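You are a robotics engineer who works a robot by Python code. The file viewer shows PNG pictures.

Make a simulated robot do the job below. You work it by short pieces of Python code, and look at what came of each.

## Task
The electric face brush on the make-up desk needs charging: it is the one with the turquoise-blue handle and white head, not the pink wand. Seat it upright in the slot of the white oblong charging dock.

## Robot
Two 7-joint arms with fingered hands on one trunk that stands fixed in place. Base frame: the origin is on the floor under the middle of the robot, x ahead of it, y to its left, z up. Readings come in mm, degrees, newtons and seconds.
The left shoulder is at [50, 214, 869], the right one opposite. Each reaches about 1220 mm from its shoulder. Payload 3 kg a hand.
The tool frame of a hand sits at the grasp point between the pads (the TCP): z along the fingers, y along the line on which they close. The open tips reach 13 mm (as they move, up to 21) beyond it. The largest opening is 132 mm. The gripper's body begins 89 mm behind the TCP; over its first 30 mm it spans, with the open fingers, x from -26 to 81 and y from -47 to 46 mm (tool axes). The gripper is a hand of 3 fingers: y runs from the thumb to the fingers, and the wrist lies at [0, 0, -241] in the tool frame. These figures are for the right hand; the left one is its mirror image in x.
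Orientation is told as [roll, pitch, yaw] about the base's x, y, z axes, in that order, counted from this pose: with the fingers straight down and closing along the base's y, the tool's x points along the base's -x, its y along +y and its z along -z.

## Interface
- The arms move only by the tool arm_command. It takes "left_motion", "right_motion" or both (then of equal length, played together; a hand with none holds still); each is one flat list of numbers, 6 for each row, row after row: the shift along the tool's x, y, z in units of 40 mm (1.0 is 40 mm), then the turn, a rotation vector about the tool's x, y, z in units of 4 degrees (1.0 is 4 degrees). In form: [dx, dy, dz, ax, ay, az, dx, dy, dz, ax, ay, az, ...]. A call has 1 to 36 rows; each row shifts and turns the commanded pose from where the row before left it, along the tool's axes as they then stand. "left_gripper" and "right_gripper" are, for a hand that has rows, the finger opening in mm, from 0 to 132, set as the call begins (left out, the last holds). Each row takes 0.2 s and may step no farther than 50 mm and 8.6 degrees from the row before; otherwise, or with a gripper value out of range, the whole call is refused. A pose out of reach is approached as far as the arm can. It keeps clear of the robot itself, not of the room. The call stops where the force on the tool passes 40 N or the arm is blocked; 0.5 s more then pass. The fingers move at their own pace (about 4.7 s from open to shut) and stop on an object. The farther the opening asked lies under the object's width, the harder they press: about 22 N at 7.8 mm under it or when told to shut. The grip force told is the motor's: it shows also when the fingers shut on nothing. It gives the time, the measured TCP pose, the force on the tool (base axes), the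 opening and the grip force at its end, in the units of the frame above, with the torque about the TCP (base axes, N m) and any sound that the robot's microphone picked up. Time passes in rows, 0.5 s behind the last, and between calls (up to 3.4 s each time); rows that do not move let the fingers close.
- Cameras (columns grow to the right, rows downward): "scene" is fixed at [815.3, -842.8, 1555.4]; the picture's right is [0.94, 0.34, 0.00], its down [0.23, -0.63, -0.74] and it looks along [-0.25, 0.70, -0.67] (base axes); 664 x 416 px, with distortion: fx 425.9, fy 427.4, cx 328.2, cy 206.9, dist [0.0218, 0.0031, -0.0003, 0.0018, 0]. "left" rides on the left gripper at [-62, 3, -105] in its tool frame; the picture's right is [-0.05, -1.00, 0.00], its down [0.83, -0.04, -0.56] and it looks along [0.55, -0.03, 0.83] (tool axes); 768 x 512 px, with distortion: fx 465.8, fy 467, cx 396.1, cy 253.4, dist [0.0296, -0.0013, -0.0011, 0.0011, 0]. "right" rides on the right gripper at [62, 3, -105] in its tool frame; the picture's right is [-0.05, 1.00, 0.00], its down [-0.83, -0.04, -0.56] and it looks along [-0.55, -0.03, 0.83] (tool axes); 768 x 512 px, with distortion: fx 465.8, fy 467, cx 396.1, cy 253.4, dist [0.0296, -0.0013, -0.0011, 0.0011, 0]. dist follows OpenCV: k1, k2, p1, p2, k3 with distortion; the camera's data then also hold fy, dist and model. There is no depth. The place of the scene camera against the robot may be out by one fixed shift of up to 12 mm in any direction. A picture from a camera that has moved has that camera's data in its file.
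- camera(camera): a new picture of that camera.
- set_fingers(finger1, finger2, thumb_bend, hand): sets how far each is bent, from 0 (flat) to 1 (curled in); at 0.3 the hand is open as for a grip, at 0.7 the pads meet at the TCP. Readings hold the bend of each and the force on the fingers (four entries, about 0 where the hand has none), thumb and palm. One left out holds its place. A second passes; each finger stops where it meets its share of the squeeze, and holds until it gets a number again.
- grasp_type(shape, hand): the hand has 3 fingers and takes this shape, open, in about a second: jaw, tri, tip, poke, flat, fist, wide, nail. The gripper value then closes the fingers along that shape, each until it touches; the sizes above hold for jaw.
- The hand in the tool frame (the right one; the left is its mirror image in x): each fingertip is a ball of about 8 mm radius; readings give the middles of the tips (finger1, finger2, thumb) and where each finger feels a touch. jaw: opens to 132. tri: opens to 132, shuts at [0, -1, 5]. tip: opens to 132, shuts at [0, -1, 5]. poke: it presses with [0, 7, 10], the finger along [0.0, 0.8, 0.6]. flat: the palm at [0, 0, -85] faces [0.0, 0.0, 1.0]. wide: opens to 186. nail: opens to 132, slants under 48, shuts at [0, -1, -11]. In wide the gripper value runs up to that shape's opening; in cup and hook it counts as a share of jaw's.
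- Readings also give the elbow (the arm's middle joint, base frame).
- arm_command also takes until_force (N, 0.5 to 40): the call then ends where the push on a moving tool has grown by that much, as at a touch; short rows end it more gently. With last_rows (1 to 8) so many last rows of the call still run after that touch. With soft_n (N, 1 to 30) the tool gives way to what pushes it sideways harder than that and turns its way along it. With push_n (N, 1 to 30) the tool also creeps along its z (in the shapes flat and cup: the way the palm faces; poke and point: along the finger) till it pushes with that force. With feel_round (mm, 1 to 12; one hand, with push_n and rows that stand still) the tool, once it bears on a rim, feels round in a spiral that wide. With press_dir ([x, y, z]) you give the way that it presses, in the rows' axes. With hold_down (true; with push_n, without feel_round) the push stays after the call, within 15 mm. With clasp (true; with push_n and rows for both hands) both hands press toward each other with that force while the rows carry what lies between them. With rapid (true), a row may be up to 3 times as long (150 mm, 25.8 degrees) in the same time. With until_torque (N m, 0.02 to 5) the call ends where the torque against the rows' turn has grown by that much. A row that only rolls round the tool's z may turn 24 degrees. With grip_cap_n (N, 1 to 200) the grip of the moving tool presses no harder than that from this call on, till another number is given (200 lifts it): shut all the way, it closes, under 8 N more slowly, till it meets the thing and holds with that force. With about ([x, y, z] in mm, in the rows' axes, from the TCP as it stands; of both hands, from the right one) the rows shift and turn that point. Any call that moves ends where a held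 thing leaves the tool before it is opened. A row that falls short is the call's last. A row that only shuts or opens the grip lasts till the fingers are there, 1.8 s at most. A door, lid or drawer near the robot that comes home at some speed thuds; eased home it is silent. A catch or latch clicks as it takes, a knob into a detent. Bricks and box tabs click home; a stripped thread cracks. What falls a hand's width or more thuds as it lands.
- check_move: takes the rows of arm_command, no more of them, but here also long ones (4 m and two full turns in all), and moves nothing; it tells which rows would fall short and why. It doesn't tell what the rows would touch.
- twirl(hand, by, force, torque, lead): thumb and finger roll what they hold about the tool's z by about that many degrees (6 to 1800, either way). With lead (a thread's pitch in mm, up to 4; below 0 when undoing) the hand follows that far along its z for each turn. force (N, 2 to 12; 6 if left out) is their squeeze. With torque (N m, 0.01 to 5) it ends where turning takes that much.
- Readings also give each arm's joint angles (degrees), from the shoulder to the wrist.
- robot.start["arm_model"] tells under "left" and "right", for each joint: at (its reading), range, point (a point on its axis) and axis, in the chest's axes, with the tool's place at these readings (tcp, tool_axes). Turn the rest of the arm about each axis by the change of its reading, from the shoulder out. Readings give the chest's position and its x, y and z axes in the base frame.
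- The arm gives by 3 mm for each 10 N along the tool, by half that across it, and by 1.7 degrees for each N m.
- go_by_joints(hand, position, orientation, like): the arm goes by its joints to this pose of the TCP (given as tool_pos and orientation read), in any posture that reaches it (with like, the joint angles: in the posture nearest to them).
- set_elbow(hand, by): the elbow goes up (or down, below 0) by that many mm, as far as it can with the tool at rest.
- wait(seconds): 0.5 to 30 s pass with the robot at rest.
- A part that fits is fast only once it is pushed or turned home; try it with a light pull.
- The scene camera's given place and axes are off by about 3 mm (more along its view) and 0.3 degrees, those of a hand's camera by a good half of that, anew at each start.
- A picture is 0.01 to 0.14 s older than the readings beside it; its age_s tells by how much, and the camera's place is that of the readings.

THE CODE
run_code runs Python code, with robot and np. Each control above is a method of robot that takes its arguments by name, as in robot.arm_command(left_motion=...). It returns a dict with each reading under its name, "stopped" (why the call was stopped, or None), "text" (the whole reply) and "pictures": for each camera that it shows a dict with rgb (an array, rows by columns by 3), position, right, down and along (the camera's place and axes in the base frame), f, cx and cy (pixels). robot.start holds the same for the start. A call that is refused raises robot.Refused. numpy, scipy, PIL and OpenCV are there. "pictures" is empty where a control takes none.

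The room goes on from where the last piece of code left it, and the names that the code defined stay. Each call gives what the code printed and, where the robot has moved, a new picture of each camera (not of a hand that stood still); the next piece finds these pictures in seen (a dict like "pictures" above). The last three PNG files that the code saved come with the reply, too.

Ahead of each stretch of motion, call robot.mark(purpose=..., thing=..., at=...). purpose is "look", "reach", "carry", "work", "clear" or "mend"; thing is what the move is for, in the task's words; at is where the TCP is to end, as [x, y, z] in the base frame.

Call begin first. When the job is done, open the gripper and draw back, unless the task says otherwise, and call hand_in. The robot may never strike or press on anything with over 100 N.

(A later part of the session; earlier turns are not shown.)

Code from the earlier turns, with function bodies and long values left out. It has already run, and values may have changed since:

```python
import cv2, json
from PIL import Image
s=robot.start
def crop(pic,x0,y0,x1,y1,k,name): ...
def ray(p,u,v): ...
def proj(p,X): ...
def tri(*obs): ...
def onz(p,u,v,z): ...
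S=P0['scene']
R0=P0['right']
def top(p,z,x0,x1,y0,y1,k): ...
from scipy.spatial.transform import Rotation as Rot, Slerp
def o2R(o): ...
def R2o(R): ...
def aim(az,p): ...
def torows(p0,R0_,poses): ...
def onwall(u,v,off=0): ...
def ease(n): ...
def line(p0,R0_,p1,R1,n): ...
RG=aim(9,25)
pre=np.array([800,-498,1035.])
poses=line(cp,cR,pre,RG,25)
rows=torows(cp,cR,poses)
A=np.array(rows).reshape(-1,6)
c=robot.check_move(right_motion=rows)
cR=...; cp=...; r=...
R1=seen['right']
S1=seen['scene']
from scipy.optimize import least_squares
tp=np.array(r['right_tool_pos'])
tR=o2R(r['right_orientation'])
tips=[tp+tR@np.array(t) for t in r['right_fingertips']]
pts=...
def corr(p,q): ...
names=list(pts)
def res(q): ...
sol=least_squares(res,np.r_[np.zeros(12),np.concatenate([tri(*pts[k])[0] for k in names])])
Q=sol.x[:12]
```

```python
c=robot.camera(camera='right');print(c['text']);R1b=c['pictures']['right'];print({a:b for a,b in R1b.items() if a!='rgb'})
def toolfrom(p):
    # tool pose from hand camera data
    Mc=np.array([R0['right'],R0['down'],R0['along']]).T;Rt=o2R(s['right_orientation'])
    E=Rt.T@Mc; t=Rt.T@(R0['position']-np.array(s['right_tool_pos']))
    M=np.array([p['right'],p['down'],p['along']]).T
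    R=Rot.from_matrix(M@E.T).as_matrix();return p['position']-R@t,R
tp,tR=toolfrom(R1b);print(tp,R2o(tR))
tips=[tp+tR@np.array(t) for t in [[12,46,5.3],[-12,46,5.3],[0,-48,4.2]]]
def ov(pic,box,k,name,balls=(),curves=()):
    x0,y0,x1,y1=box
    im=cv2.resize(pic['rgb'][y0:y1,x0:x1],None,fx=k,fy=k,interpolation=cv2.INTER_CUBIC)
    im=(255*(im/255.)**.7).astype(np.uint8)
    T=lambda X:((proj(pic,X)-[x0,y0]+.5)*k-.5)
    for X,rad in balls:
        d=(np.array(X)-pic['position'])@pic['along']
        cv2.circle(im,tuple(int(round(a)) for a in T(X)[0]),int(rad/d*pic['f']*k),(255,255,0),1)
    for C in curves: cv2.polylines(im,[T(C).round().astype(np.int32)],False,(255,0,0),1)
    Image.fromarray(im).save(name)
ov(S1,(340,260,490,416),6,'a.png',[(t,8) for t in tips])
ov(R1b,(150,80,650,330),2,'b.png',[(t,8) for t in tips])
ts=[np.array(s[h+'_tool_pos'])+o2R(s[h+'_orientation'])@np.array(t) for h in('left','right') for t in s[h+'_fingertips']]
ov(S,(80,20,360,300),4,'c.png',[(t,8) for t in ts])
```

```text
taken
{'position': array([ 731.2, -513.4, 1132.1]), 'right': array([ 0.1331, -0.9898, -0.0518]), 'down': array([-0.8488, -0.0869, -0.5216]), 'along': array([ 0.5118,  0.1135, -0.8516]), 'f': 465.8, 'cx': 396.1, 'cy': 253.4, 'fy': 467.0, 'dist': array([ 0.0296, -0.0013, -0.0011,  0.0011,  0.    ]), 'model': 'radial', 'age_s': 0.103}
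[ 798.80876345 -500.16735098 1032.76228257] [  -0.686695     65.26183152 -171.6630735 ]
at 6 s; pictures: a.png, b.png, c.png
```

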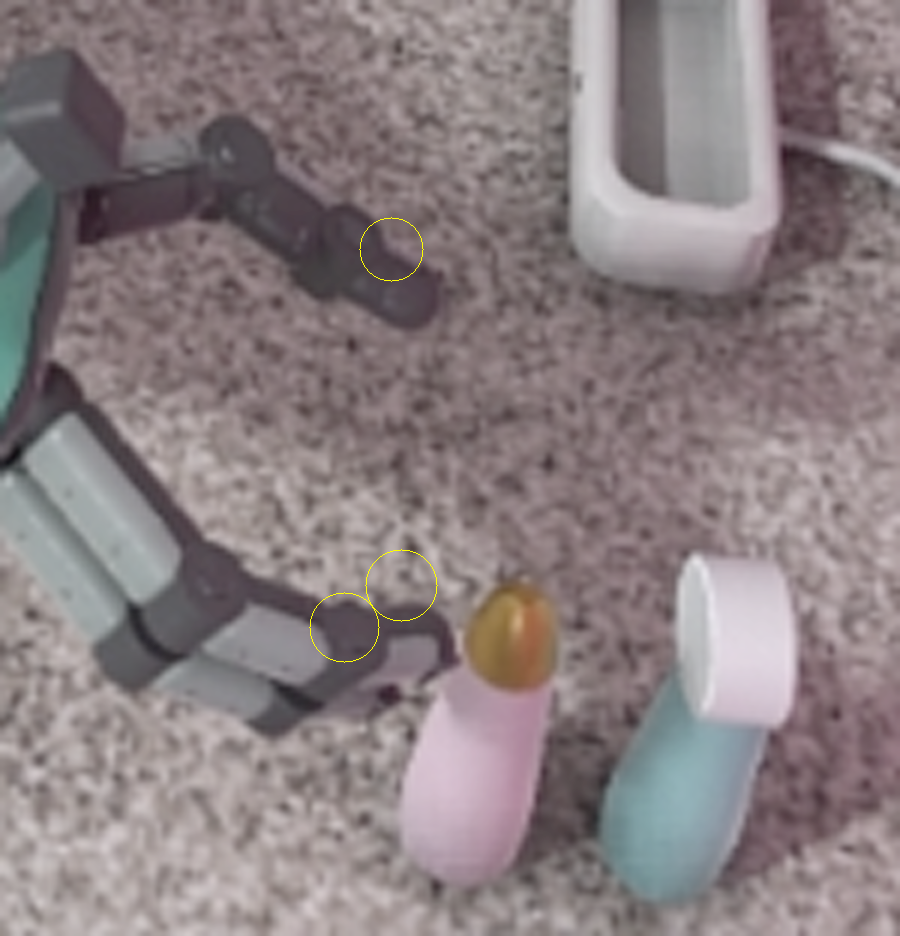

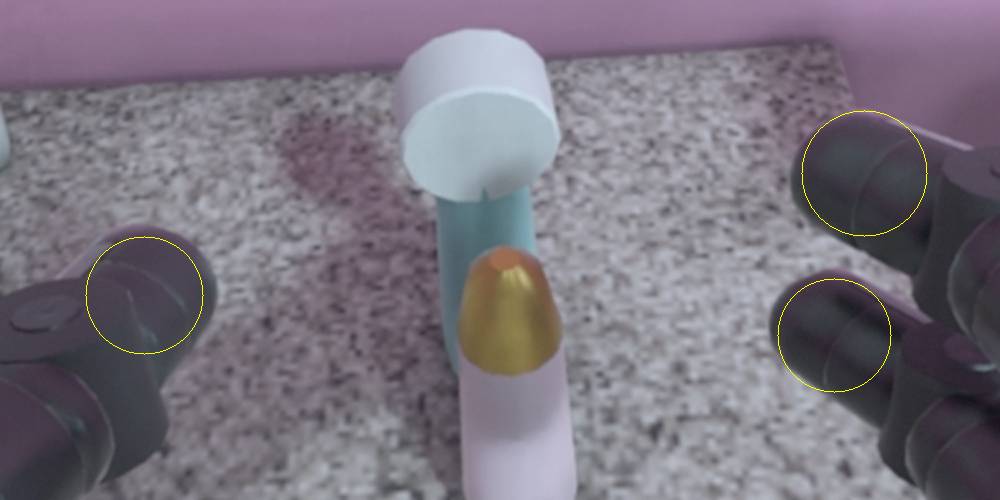

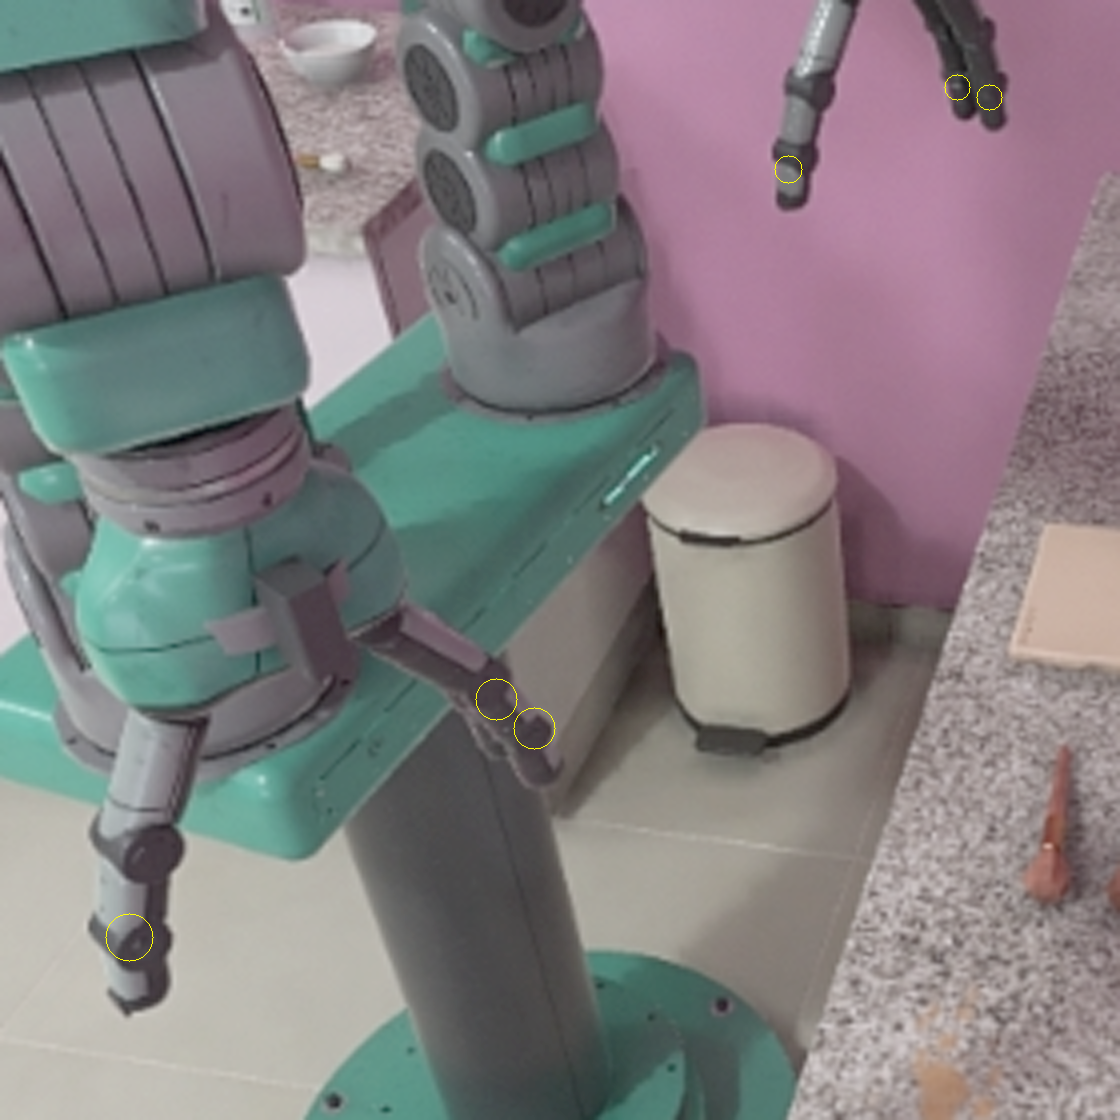

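```python
tp=np.array([799.8,-499,1033.1])
tips=[tp+tR@np.array(t) for t in [[12,46,5.3],[-12,46,5.3],[0,-48,4.2]]]
extra=[(S1,tips[2],(340+405/6,260+296/6)),(S1,tips[0],(340+418/6,260+642/6)),
 (S,ts[2],(80+790/4,20+194/4)),(S,ts[5],(80+140/4,20+984/4)),(S,ts[4],(80+539/4,20+766/4)),(S,ts[0],(80+992/4,20+116/4)),(S,ts[1],(80+961/4,20+106/4))]
def res(q):
    e=list(q[:3]/7)+list(q[3:6]/.3)+list(q[6:9]/1.7)+list(q[9:12]/.2)
    for i,k in enumerate(names):
        for p,u,v in pts[k]: e+=list((proj(corr(p,q),q[12+3*i:15+3*i])[0]-[u,v])/1)
    for p,X,uv in extra: e+=list((proj(corr(p,q),X)[0]-uv)/1)
    for t,uv in zip(tips,[(579,168),(566,245),(227,224)]): e+=list((proj(corr(R1,q),t)[0]-uv)/4)
    return np.array(e)
sol=least_squares(res,sol.x)
Q=sol.x[:12];print(Q.round(2),sol.cost)
for i,k in enumerate(names):print(k,sol.x[12+3*i:15+3*i].round(1))
Sc,R0c,R1c=corr(S,Q),corr(R0,Q),corr(R1,Q)
def circ(c,n,rad,N=100):
    n=np.array(n,float);a=np.cross(n,[0,0,1.]) if abs(n[2])<.9 else np.cross(n,[1.,0,0]);a/=np.linalg.norm(a);b=np.cross(n,a)
    t=np.linspace(0,2*np.pi,N)[:,None];return np.array(c)+rad*(a*np.cos(t)+b*np.sin(t))
front=[(R1c,[(330+u/5,80+v/5) for u,v in [(102,370),(125,440),(190,490),(270,506),(420,465),(480,410),(502,345),(460,268),(380,222),(290,215),(200,238),(130,295)]]),
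(R0c,[(510+u/5,320+v/5) for u,v in [(428,670),(530,574),(590,600),(618,655),(520,760),(460,735),(585,735)]]),
(Sc,[(390+u/8,330+v/8) for u,v in [(525,182),(502,260),(508,350),(535,400),(556,320),(549,230)]])]
back=[(R1c,[(330+u/5,80+v/5) for u,v in [(120,145),(190,95),(265,72),(345,75),(410,100),(455,150)]]),(R0c,[(510+u/5,320+v/5) for u,v in [(560,802),(520,792)]]),(Sc,[(390+u/8,330+v/8) for u,v in [(640,200),(660,270),(662,340),(645,403)]])]
def rh(x):
    n=np.array([np.cos(np.radians(x[3])),np.sin(np.radians(x[3])),0]);e=[]
    for L,off in((front,0),(back,x[5])):
        for p,uv in L:
            C=proj(p,circ(x[:3]+n*off,n,x[4],200)).astype(np.float32)
            e+=[cv2.pointPolygonTest(C,(float(u),float(v)),True) for u,v in uv]
    return np.array(e)
h=least_squares(rh,[882,-480,972,12,19,22],diff_step=1e-4);print(h.x,h.fun.round(1))
nH=np.array([np.cos(np.radians(h.x[3])),np.sin(np.radians(h.x[3])),0]);HC=h.x[:3]+nH*h.x[5]/2;print('head centre',HC)
ZT=856
cur=[circ(h.x[:3],nH,h.x[4]),circ(h.x[:3]+nH*h.x[5],nH,h.x[4])]+[circ([HC[0],HC[1],z],[0,0,1],rad) for z,rad in[(ZT,13),(ZT+30,17),(ZT+90,13)]]
ov(Sc,(390,330,500,416),8,'a.png',curves=cur);ov(R1c,(330,80,460,290),5,'b.png',curves=cur);ov(R0c,(510,320,680,500),5,'c.png',curves=cur)
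```

```text
[  0.04 -15.49  -0.98  -0.18  -0.25   0.26  -0.79  -0.64  -1.71  -0.18
  -0.06   0.09] 9.12190728416376
wand [ 837.9 -493.1  987.7]
face [ 880.5 -481.4  973. ]
led [ 828.4 -241.3  882.3]
cord [ 955.6 -272.4  865.7]
corner [1061.8 -597.7  855.4]
s1 [ 631.5 -356.2  861.4]
s2 [ 599.2 -323.3  861.1]
s3 [ 601.2 -302.1  860.2]
gt [ 660.  -510.7  915.5]
bt [ 651.8 -451.5  914.1]
[ 880.18445159 -481.37251823  972.74414639   14.08213798   18.69565652
   18.6013455 ] [ 0.3  0.2 -0.5 -0.5  0.  -0.1 -0.2  1.2  0.2 -0.3 -0.8 -0.2 -0.2  0.7
  0.5  0.4 -0.8 -0.6  0.3  0.4 -0.3 -0.2 -0.4 -0.7 -0.4 -0.2  0.4  0.2
  0.2  0.1  0.6 -0.7 -1.   0.  -0.4 -0.5 -0.1]
head centre [ 889.20561973 -479.10954698  972.74414639]
at 6 s; pictures: a.png, b.png, c.png
```

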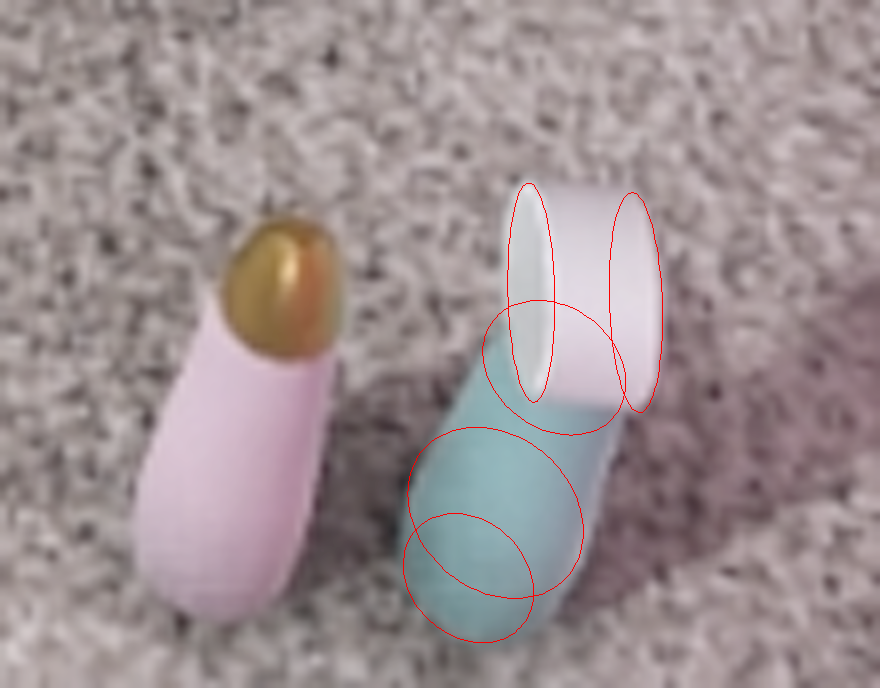

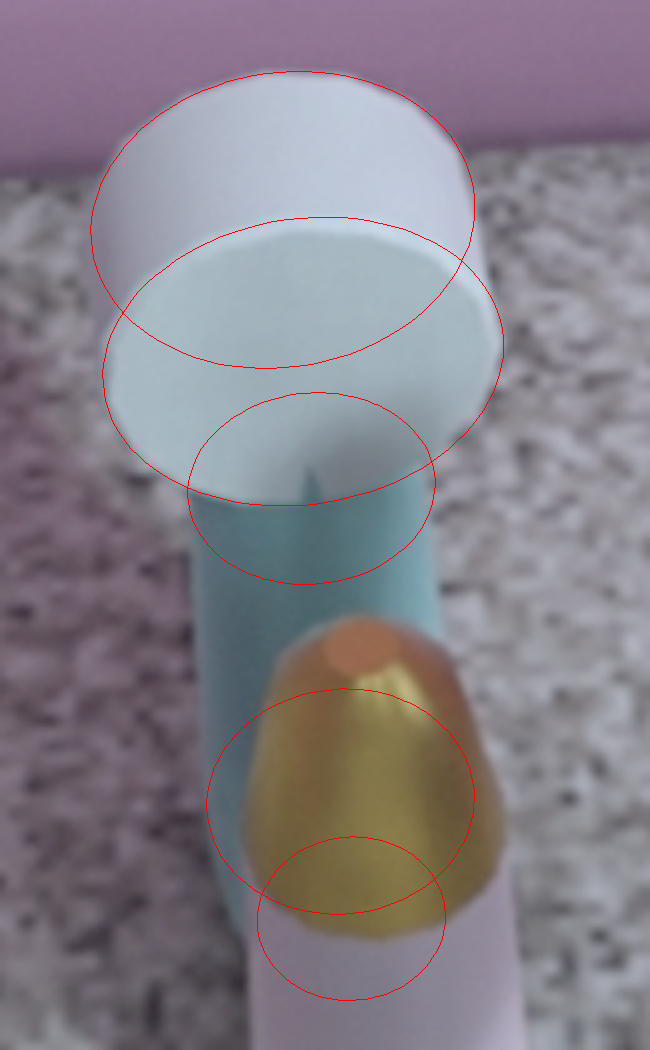

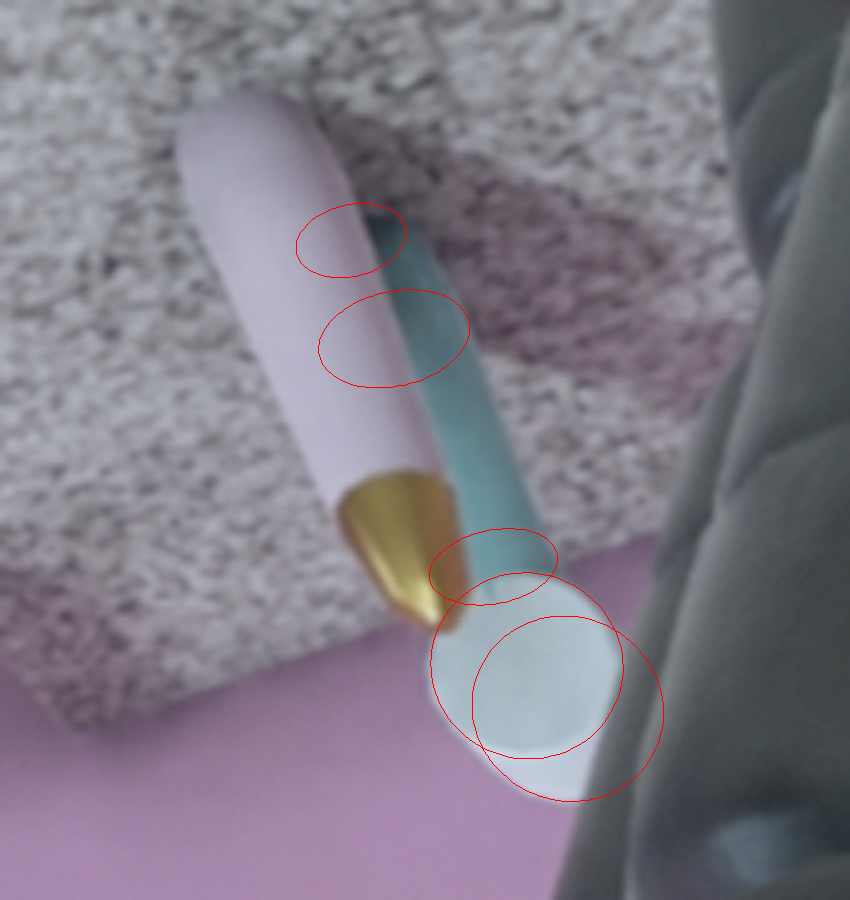

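```python
RG=aim(13,22)
G=HC-RG[:,2]*5
rows=torows(cp,cR,line(cp,cR,G,RG,11))
c=robot.check_move(right_motion=rows);print(c['text'])
def show(r):
    print({k:r[k] for k in r if k.startswith('right_') or k in('stopped','t')});print([l for l in r['text'].split('\n') if not l.startswith(('left_','right_','chest'))])
if 'every row is in reach' in c['text']:
    robot.mark(purpose='reach',thing='electric face brush',at=G.round(1).tolist())
    r=robot.arm_command(right_motion=rows,right_gripper=58)
    show(r);cp,cR=G,RG;print(G)
```

```text
every row is in reach
right fingertips at the last pose, as now bent (base frame): [[904.0, -524.0, 982.0], [895.0, -526.0, 960.0], [878.0, -433.0, 971.0]]
{'stopped': None, 't': 8.2, 'right_tool_pos': [884.5, -480.1, 972.6], 'right_orientation': [-0.7, 67.8, -167.6], 'right_contact_force': [0.5, -0.8, 0.0], 'right_wrist_torque': [0.01, 0.05, 0.02], 'right_opening': 58.0, 'right_finger_force': 0.1, 'right_shape': 'jaw', 'right_bend': [0.52, 0.52, 0.52], 'right_finger forces': [0.0, 0.1, 0.1, 0.0, 0.1, 0.0], 'right_fingertips': [[11.6, 37.3, 4.3], [-12.6, 37.2, 3.8], [-0.8, -37.8, 4.6]], 'right_joint angles': [3.1, 17.0, 24.0, 15.6, 59.7, 12.0, -20.0], 'right_elbow': [423.4, -462.3, 1203.0]}
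['t: 8.2', "right joints allow a turn about the tool's z of: [200.0, -160.0]"]
[ 884.68851877 -480.1524019   974.61717936]
at 8 s; pictures: scene, right
```

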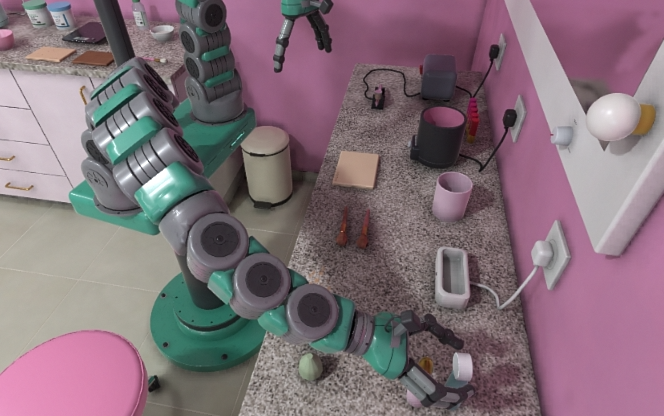

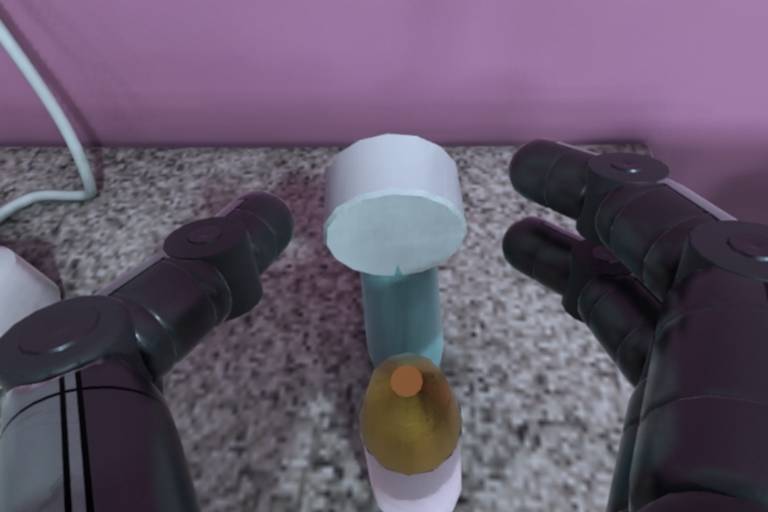

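```python
R2=seen['right'];S2=seen['scene'];R2c=corr(R2,Q);S2c=corr(S2,Q)
tp2,tR2=toolfrom(R2);print(tp2,R2o(tR2))
tips2=[tp2+tR2@np.array(t) for t in [[12,37.2,4.5],[-12,37.2,4.5],[0,-38,4.5]]]
print(np.round(tips2,1))
print('head in tool',tR2.T@(HC-tp2))
print(tri((R2c,406,381),(R1c,330+361/5,80+648/5)),tri((R2c,396,233),(R1c,330+302/5,80+366/5)))
ov(R2c,(220,110,600,410),3,'a.png',[(t,8) for t in tips2],cur)
ov(S2c,(390,310,500,416),8,'b.png',[(t,8) for t in tips2],cur[:2])
```

```text
[ 883.96166468 -483.32649683  973.5395976 ] [  -0.70994521   67.82504028 -167.59711831]
[[ 900.8 -517.6  982.8]
 [ 892.  -519.6  960.6]
 [ 879.4 -445.4  972. ]]
head in tool [ 1.53830608 -2.91910482  5.91835406]
(array([ 841. , -492.6,  983.6]), [0.2, 0.2]) (array([ 890. , -479.4,  962.7]), [0.1, 0.1])
at 8 s; pictures: a.png, b.png
```

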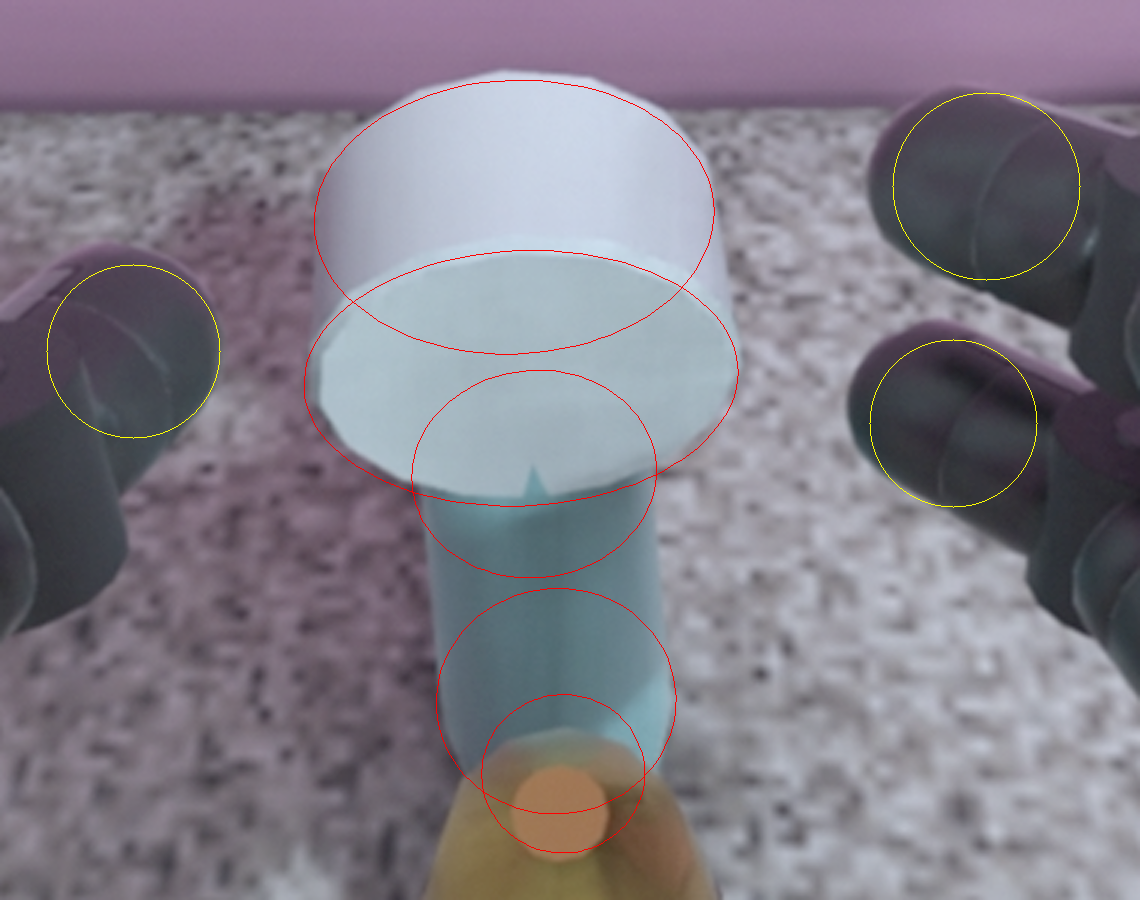

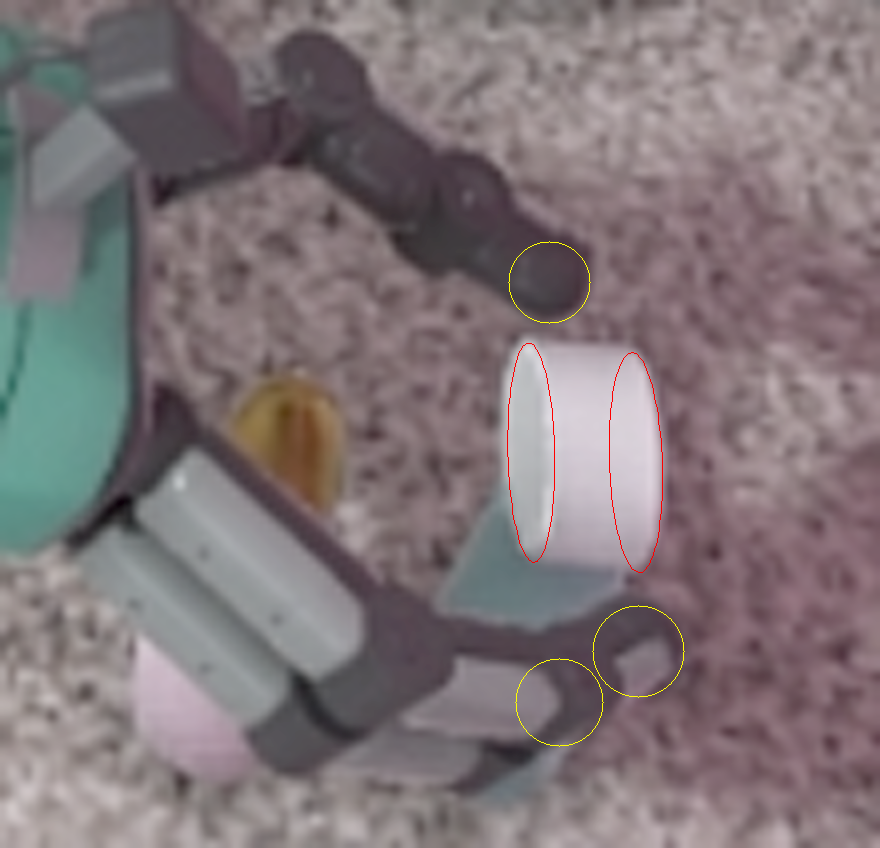

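```python
G2=cp+cR@np.array([1.0,-2.3,1.0])
rows=torows(cp,cR,[(G2,cR)]*7)
robot.mark(purpose='reach',thing='electric face brush',at=G2.round(1).tolist())
r=robot.arm_command(right_motion=rows,right_gripper=26,grip_cap_n=16)
show(r);cp=G2;rg=r
```

```text
{'stopped': None, 't': 9.6, 'right_tool_pos': [886.4, -478.0, 972.3], 'right_orientation': [-0.6, 67.8, -167.5], 'right_contact_force': [0.7, 0.3, -1.2], 'right_mean force': [0.25, 0.06, 0.1], 'right_wrist_torque': [-0.01, 0.0, 0.0], 'right_opening': 32.1, 'right_finger_force': 15.8, 'right_shape': 'jaw', 'right_bend': [0.6, 0.61, 0.6], 'right_finger forces': [7.2, 6.7, 0.0, 0.1, 13.9, 0.0], 'right_fingertips': [[12.0, 24.5, 5.2], [-12.4, 23.0, 5.7], [0.1, -23.1, 3.2]], 'right_touch': [[9.3, 18.9, 6.6], [-9.3, 18.5, 4.2], [1.2, -17.1, 2.9]], 'right_joint angles': [2.7, 16.9, 24.2, 15.7, 59.9, 11.9, -20.3], 'right_elbow': [425.7, -462.3, 1202.1]}
['t: 9.6', "right joints allow a turn about the tool's z of: [200.0, -160.0]"]
at 10 s; pictures: scene, right
```

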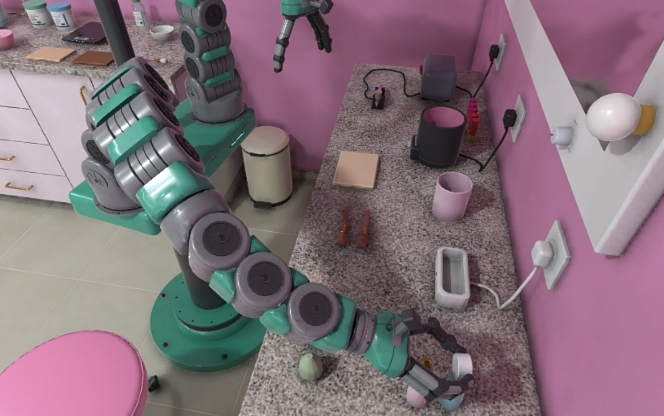

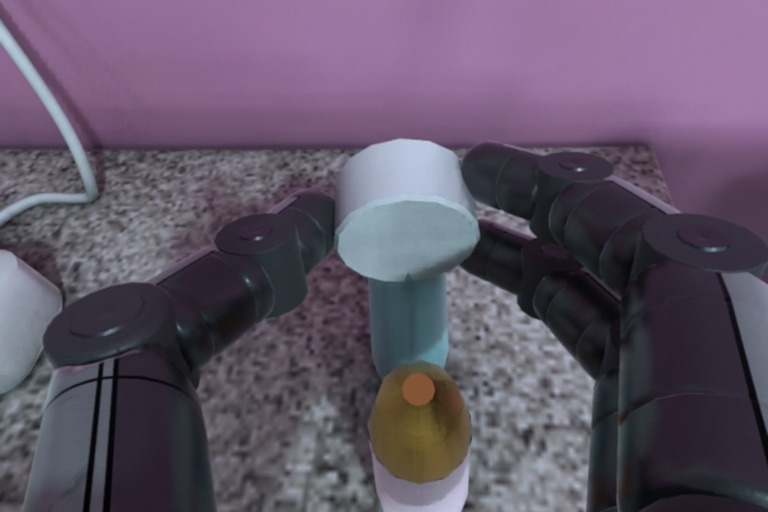

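```python
R3=seen['right'];S3=seen['scene']
def rrect(c,yaw,a,b,rad,z):
    P=[]
    for sx,sy,t0 in[(1,1,0),(-1,1,90),(-1,-1,180),(1,-1,270)]:
        for t in np.radians(np.linspace(t0,t0+90,10)):P.append([sx*(a-rad)+rad*np.cos(t),sy*(b-rad)+rad*np.sin(t),0])
    P.append(P[0]);return np.array(P)@Rot.from_euler('z',yaw,degrees=True).as_matrix().T+[c[0],c[1],z]
inner=[(Sc,[(410+u/8,230+v/8) for u,v in[(258,200),(258,320),(258,440),(280,490),(350,511),(410,518),(441,480),(434,340),(425,200),(380,163),(300,150)]]),
(R1c,[(u/5,170+v/5) for u,v in[(10,472),(200,465),(330,458),(420,415),(475,345),(505,255),(505,190),(460,163),(250,170),(20,180)]])]
def rd(x):
    e=[]
    for p,uv in inner:
        C=proj(p,rrect(x[:2],x[2],x[3],x[4],x[5],x[6])).astype(np.float32)
        e+=[cv2.pointPolygonTest(C,(float(u),float(v)),True) for u,v in uv]
    return np.array(e)
d=least_squares(rd,[860,-236,9,20,55,10,897],diff_step=1e-4);print(d.x,d.fun.round(1))
x=d.x;DC=[rrect(x[:2],x[2],x[3],x[4],x[5],z) for z in(x[6],864)]
ov(Sc,(410,230,520,325),8,'a.png',curves=DC);ov(R1c,(0,170,180,320),5,'b.png',curves=DC)
```

```text
[ 858.118079   -239.82716976    8.6926628    22.00759999   56.55698905
   14.19130565  902.83440012] [ 0.5  0.5  0.4 -0.1 -0.3 -0.5  0.4  0.4  0.3  0.1 -0.2 -0.1 -0.3 -0.2
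  0.3 -0.3  0.4  0.1 -0.3 -0.1 -0. ]
at 10 s; pictures: a.png, b.png
```

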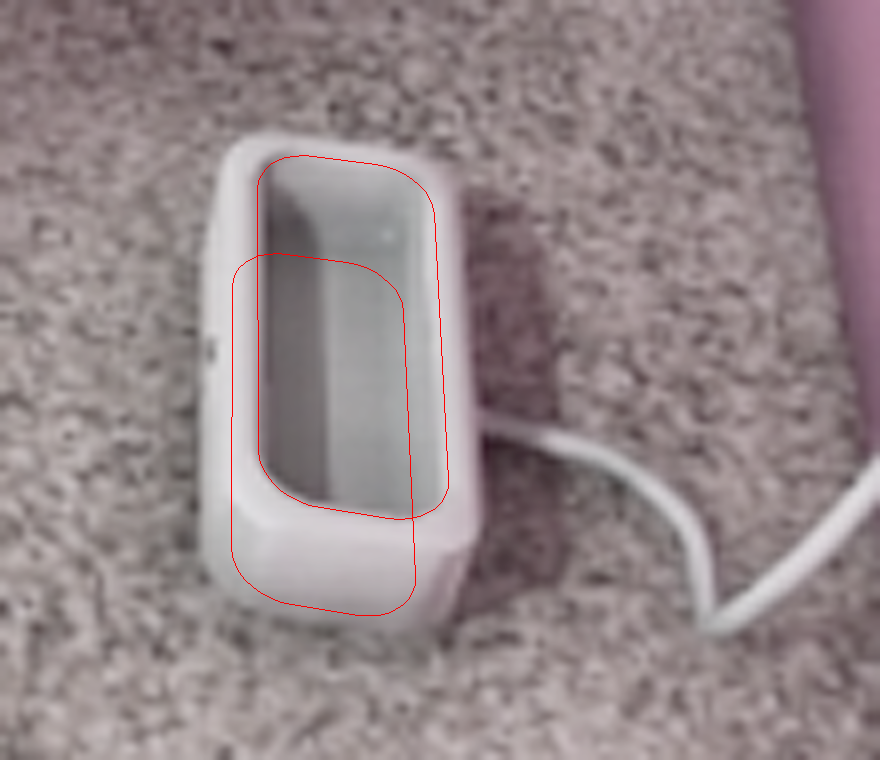

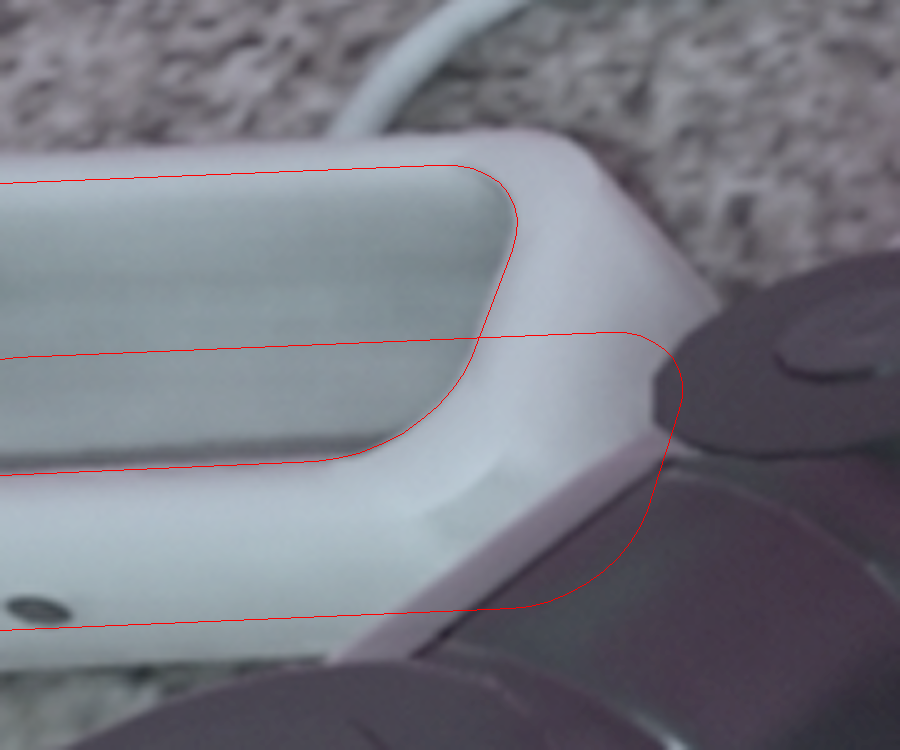

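```python
def polypath(P,n):
    P=np.array(P);sacc=np.r_[0,np.cumsum(np.linalg.norm(np.diff(P,axis=0),axis=1))];sacc/=sacc[-1]
    return [np.array([np.interp(u,sacc,P[:,i]) for i in range(3)]) for u in ease(n)]
def bez(C,N=60):
    out=[]
    for t in np.linspace(0,1,N):
        q=np.array(C,float)
        while len(q)>1:q=q[:-1]*(1-t)+q[1:]*t
        out.append(q[0])
    return out
RD=aim(8.5,22)
off=Rot.from_euler('z',-4.5,degrees=True).as_matrix()@(np.array([890.5,-478.7,0])-[cp[0],cp[1],0])
H=np.array([858.1,-239.8,cp[2]+70])-off
up=cp+[0,0,42]
PP=polypath([cp]+bez([up,up+[0,0,45],up+[-5,40,42],H+[8,-50,10],H]),24)
poses=[(p,aim(13-4.5*np.clip((p[1]-cp[1])/(H[1]-cp[1]),0,1),22)) for p in PP]
print(np.round(PP))
rows=torows(cp,cR,poses)
c=robot.check_move(right_motion=rows);print(c['text'])
if 'every row is in reach' in c['text']:
    robot.mark(purpose='carry',thing='electric face brush to the charging dock',at=H.round(1).tolist())
    r=robot.arm_command(right_motion=rows)
    show(r);cp,cR=H,RD
```

```text
[[ 885. -478.  978.]
 [ 885. -478.  985.]
 [ 885. -478.  994.]
 [ 885. -478. 1007.]
 [ 885. -477. 1022.]
 [ 885. -473. 1036.]
 [ 883. -462. 1046.]
 [ 882. -448. 1051.]
 [ 880. -433. 1053.]
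 [ 878. -418. 1055.]
 [ 876. -403. 1055.]
 [ 874. -388. 1056.]
 [ 872. -373. 1055.]
 [ 870. -359. 1055.]
 [ 868. -344. 1055.]
 [ 866. -329. 1054.]
 [ 864. -314. 1053.]
 [ 862. -299. 1052.]
 [ 860. -284. 1051.]
 [ 858. -269. 1049.]
 [ 856. -257. 1048.]
 [ 855. -248. 1047.]
 [ 854. -241. 1046.]
 [ 853. -238. 1045.]]
every row is in reach
right fingertips at the last pose, as now bent (base frame): [[866.0, -262.0, 1053.0], [857.0, -262.0, 1031.0], [853.0, -216.0, 1043.0]]
{'stopped': None, 't': 14.8, 'right_tool_pos': [852.3, -239.2, 1043.4], 'right_orientation': [-0.5, 68.1, -171.6], 'right_contact_force': [0.0, 0.1, -1.3], 'right_wrist_torque': [0.01, 0.02, -0.02], 'right_opening': 31.7, 'right_finger_force': 16.2, 'right_shape': 'jaw', 'right_bend': [0.6, 0.61, 0.6], 'right_finger forces': [6.8, 6.9, 0.0, 0.1, 13.8, 0.0], 'right_fingertips': [[12.0, 24.5, 5.2], [-12.4, 23.0, 5.7], [0.1, -23.1, 3.2]], 'right_touch': [[9.2, 18.8, 6.4], [-8.9, 17.5, 3.5], [1.1, -16.5, 2.6]], 'right_joint angles': [-22.8, 6.8, 36.7, 22.5, 24.9, -4.4, -3.2], 'right_elbow': [374.3, -362.8, 1238.2]}
['t: 14.8', "right joints allow a turn about the tool's z of: [170.0, -340.0]"]
at 15 s; pictures: scene, right
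```

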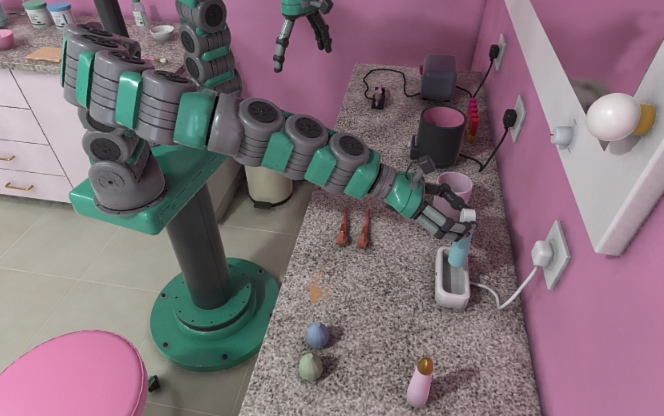

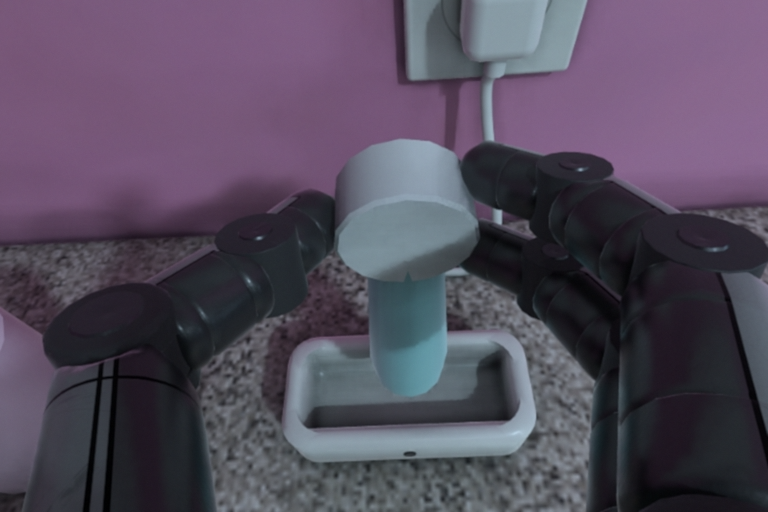

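```python
R4=seen['right'];S4=seen['scene'];R4c=corr(R4,Q);S4c=corr(S4,Q)
tp3,tR3=toolfrom(R3);tp4,tR4=toolfrom(R4);print(tp3,tp4)
BC=np.array([890.5,-478.7])
brush=cur[:2]+[circ([*BC,z],[0,0,1],rad) for z,rad in[(857,13),(887,17.5)]]
bt=[(C-tp3)@tR3 for C in brush]
b4=[C@tR4.T+tp4 for C in bt];print([C[:-1].mean(0).round(1) for C in b4])
ov(R4c,(270,300,550,480),4,'a.png')
ov(R4c,(270,120,550,480),3,'b.png',curves=DC+b4)
ov(S4c,(410,195,520,325),8,'c.png',curves=DC[:1]+b4)
print('led',tri((R4c,410,454),(R1c,38/5,170+610/5)))
```

```text
[ 883.62916116 -481.01170157  974.20717197] [ 851.93377771 -240.41857063 1043.66233979]
[array([ 848.5, -240.5, 1042.2]), array([ 866.8, -237.3, 1042.3]), array([ 859.5, -238.5,  926.5]), array([ 859.4, -238.6,  956.5])]
led (array([ 828.5, -240.5,  881.6]), [0.2, 0.2])
at 15 s; pictures: a.png, b.png, c.png
```

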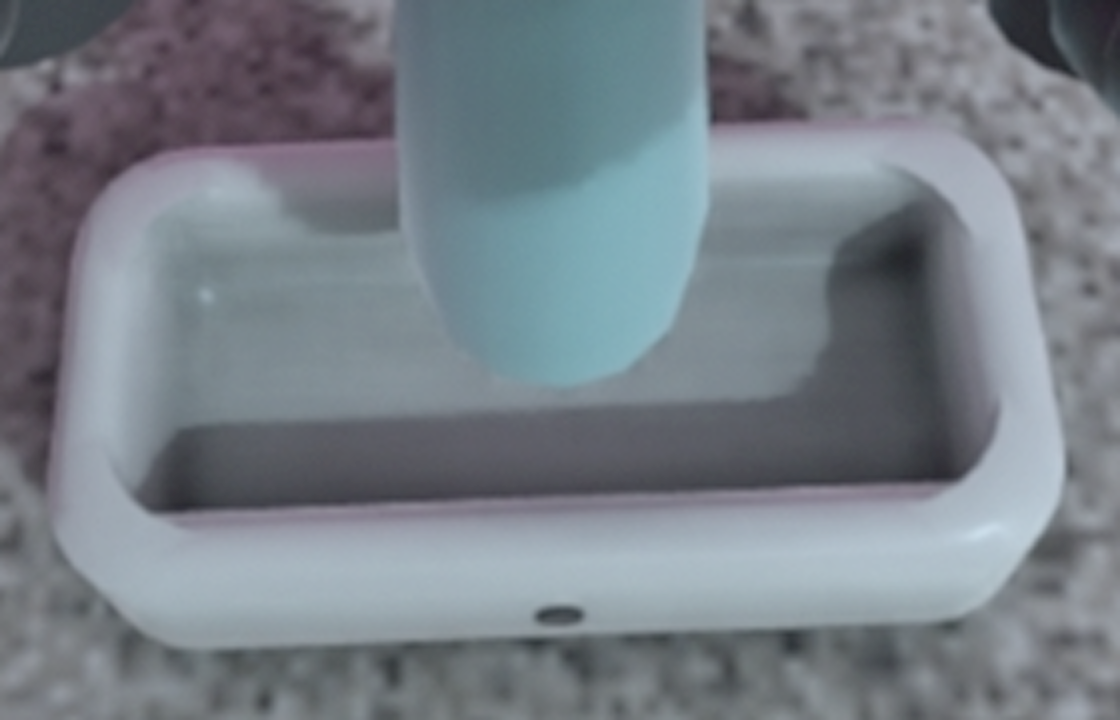

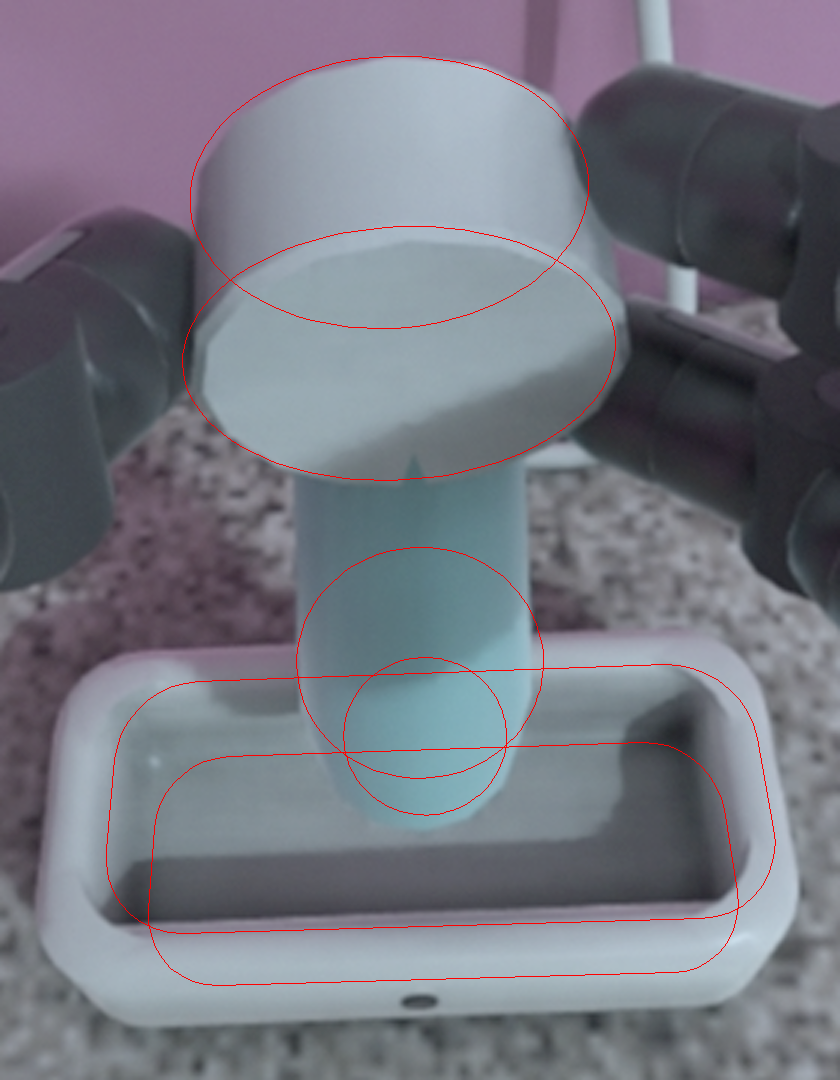

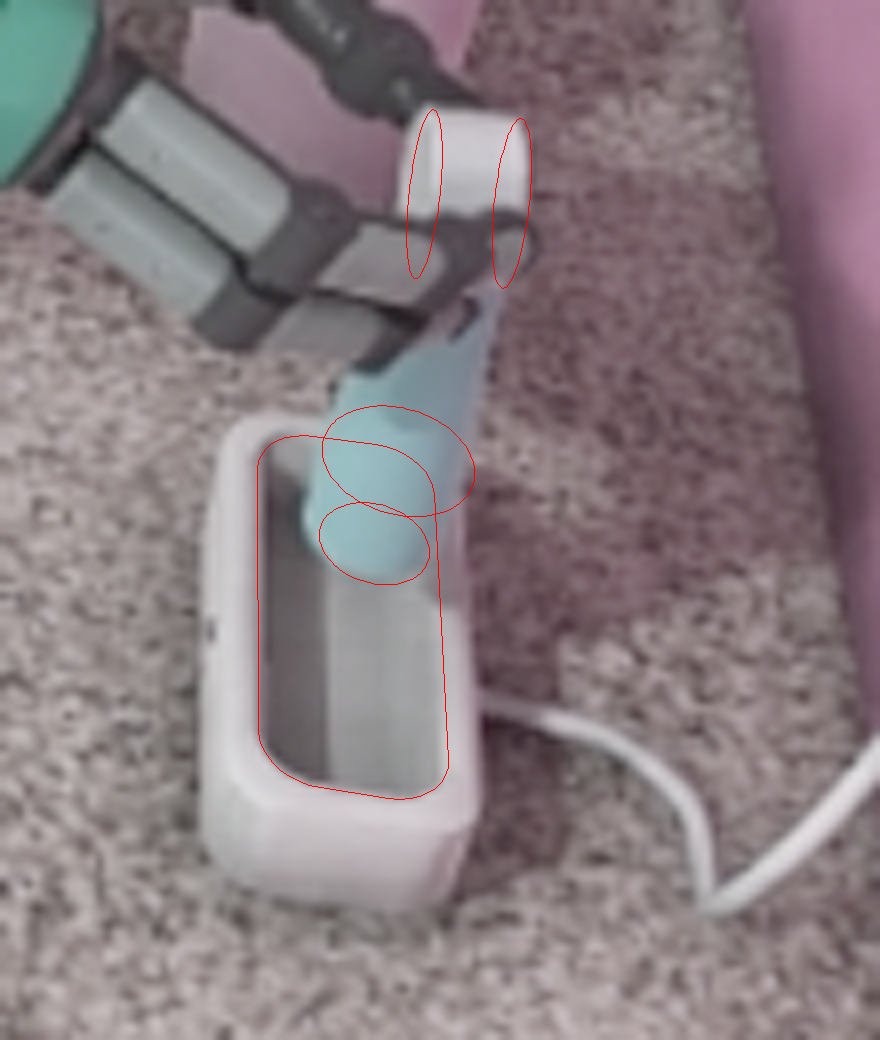

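```python
steps=[3,5,5,5,5,5,5,4,4,3]+[2]*14
zs=np.cumsum(steps)
rows=torows(cp,cR,[(cp-[0,0,z],cR) for z in zs])
robot.mark(purpose='carry',thing='electric face brush into the slot of the charging dock',at=(cp-[0,0,60]).round(1).tolist())
r=robot.arm_command(right_motion=rows,until_force=3)
show(r)
R5=seen['right']
```

```text
{'stopped': "stopped in row 19 (right hand): the force on the tool changed by as much as was asked; the commanded pose now lies on the row's line, as far along as the tool got", 't': 19.1, 'right_tool_pos': [851.9, -239.5, 986.5], 'right_orientation': [-0.3, 68.0, -171.8], 'right_contact_force': [0.5, 0.4, 0.9], 'right_wrist_torque': [0.02, 0.0, -0.01], 'right_opening': 31.8, 'right_finger_force': 16.0, 'right_shape': 'jaw', 'right_bend': [0.6, 0.61, 0.6], 'right_finger forces': [7.3, 7.0, 0.1, 0.0, 14.2, 0.0], 'right_fingertips': [[12.0, 24.5, 5.2], [-12.4, 23.0, 5.7], [0.1, -23.1, 3.2]], 'right_touch': [[8.3, 18.9, 6.5], [-8.6, 18.0, 3.6], [1.1, -17.1, 2.5]], 'right_joint angles': [-16.2, 9.6, 32.9, 24.6, -10.2, -6.0, 37.7], 'right_elbow': [394.0, -360.1, 1217.7]}
['t: 19.1', "right joints allow a turn about the tool's z of: [140.0, -330.0]", "stopped in row 19 (right hand): the force on the tool changed by as much as was asked; the commanded pose now lies on the row's line, as far along as the tool got"]
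at 19 s; pictures: scene, right
```

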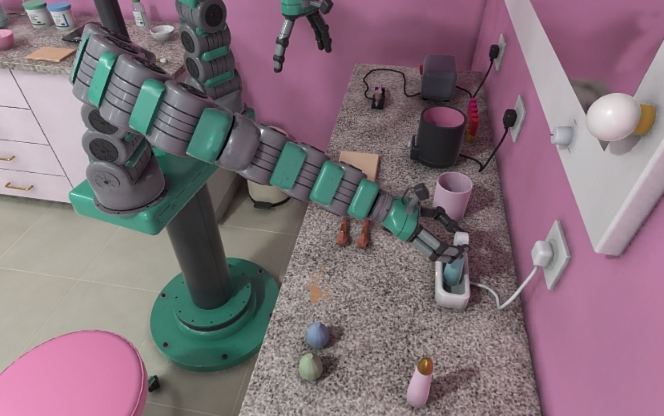

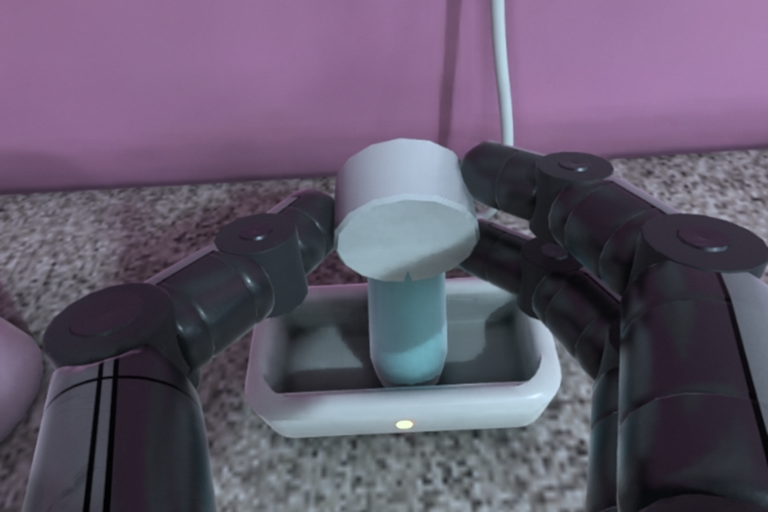

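```python
cp=np.array([cp[0],cp[1],987.])
robot.mark(purpose='clear',thing='electric face brush',at=cp.round(1).tolist())
r=robot.arm_command(right_motion=[0.]*24,right_gripper=66)
show(r)
```

```text
{'stopped': None, 't': 21.1, 'right_tool_pos': [851.9, -239.6, 986.3], 'right_orientation': [-0.3, 68.0, -171.9], 'right_contact_force': [-0.4, -0.1, 0.4], 'right_mean force': [-0.11, -0.03, 0.49], 'right_wrist_torque': [-0.01, 0.0, 0.02], 'right_opening': 64.8, 'right_finger_force': 0.0, 'right_shape': 'jaw', 'right_bend': [0.5, 0.5, 0.5], 'right_finger forces': [0.0, 0.1, 0.1, 0.0, 0.1, 0.0], 'right_fingertips': [[11.7, 40.1, 4.6], [-12.1, 41.4, 5.4], [0.1, -42.5, 4.3]], 'right_joint angles': [-16.2, 9.7, 32.9, 24.6, -10.2, -6.0, 37.7], 'right_elbow': [394.0, -360.1, 1217.7]}
['t: 21.1', "right joints allow a turn about the tool's z of: [140.0, -330.0]"]
at 21 s; pictures: scene, right
```

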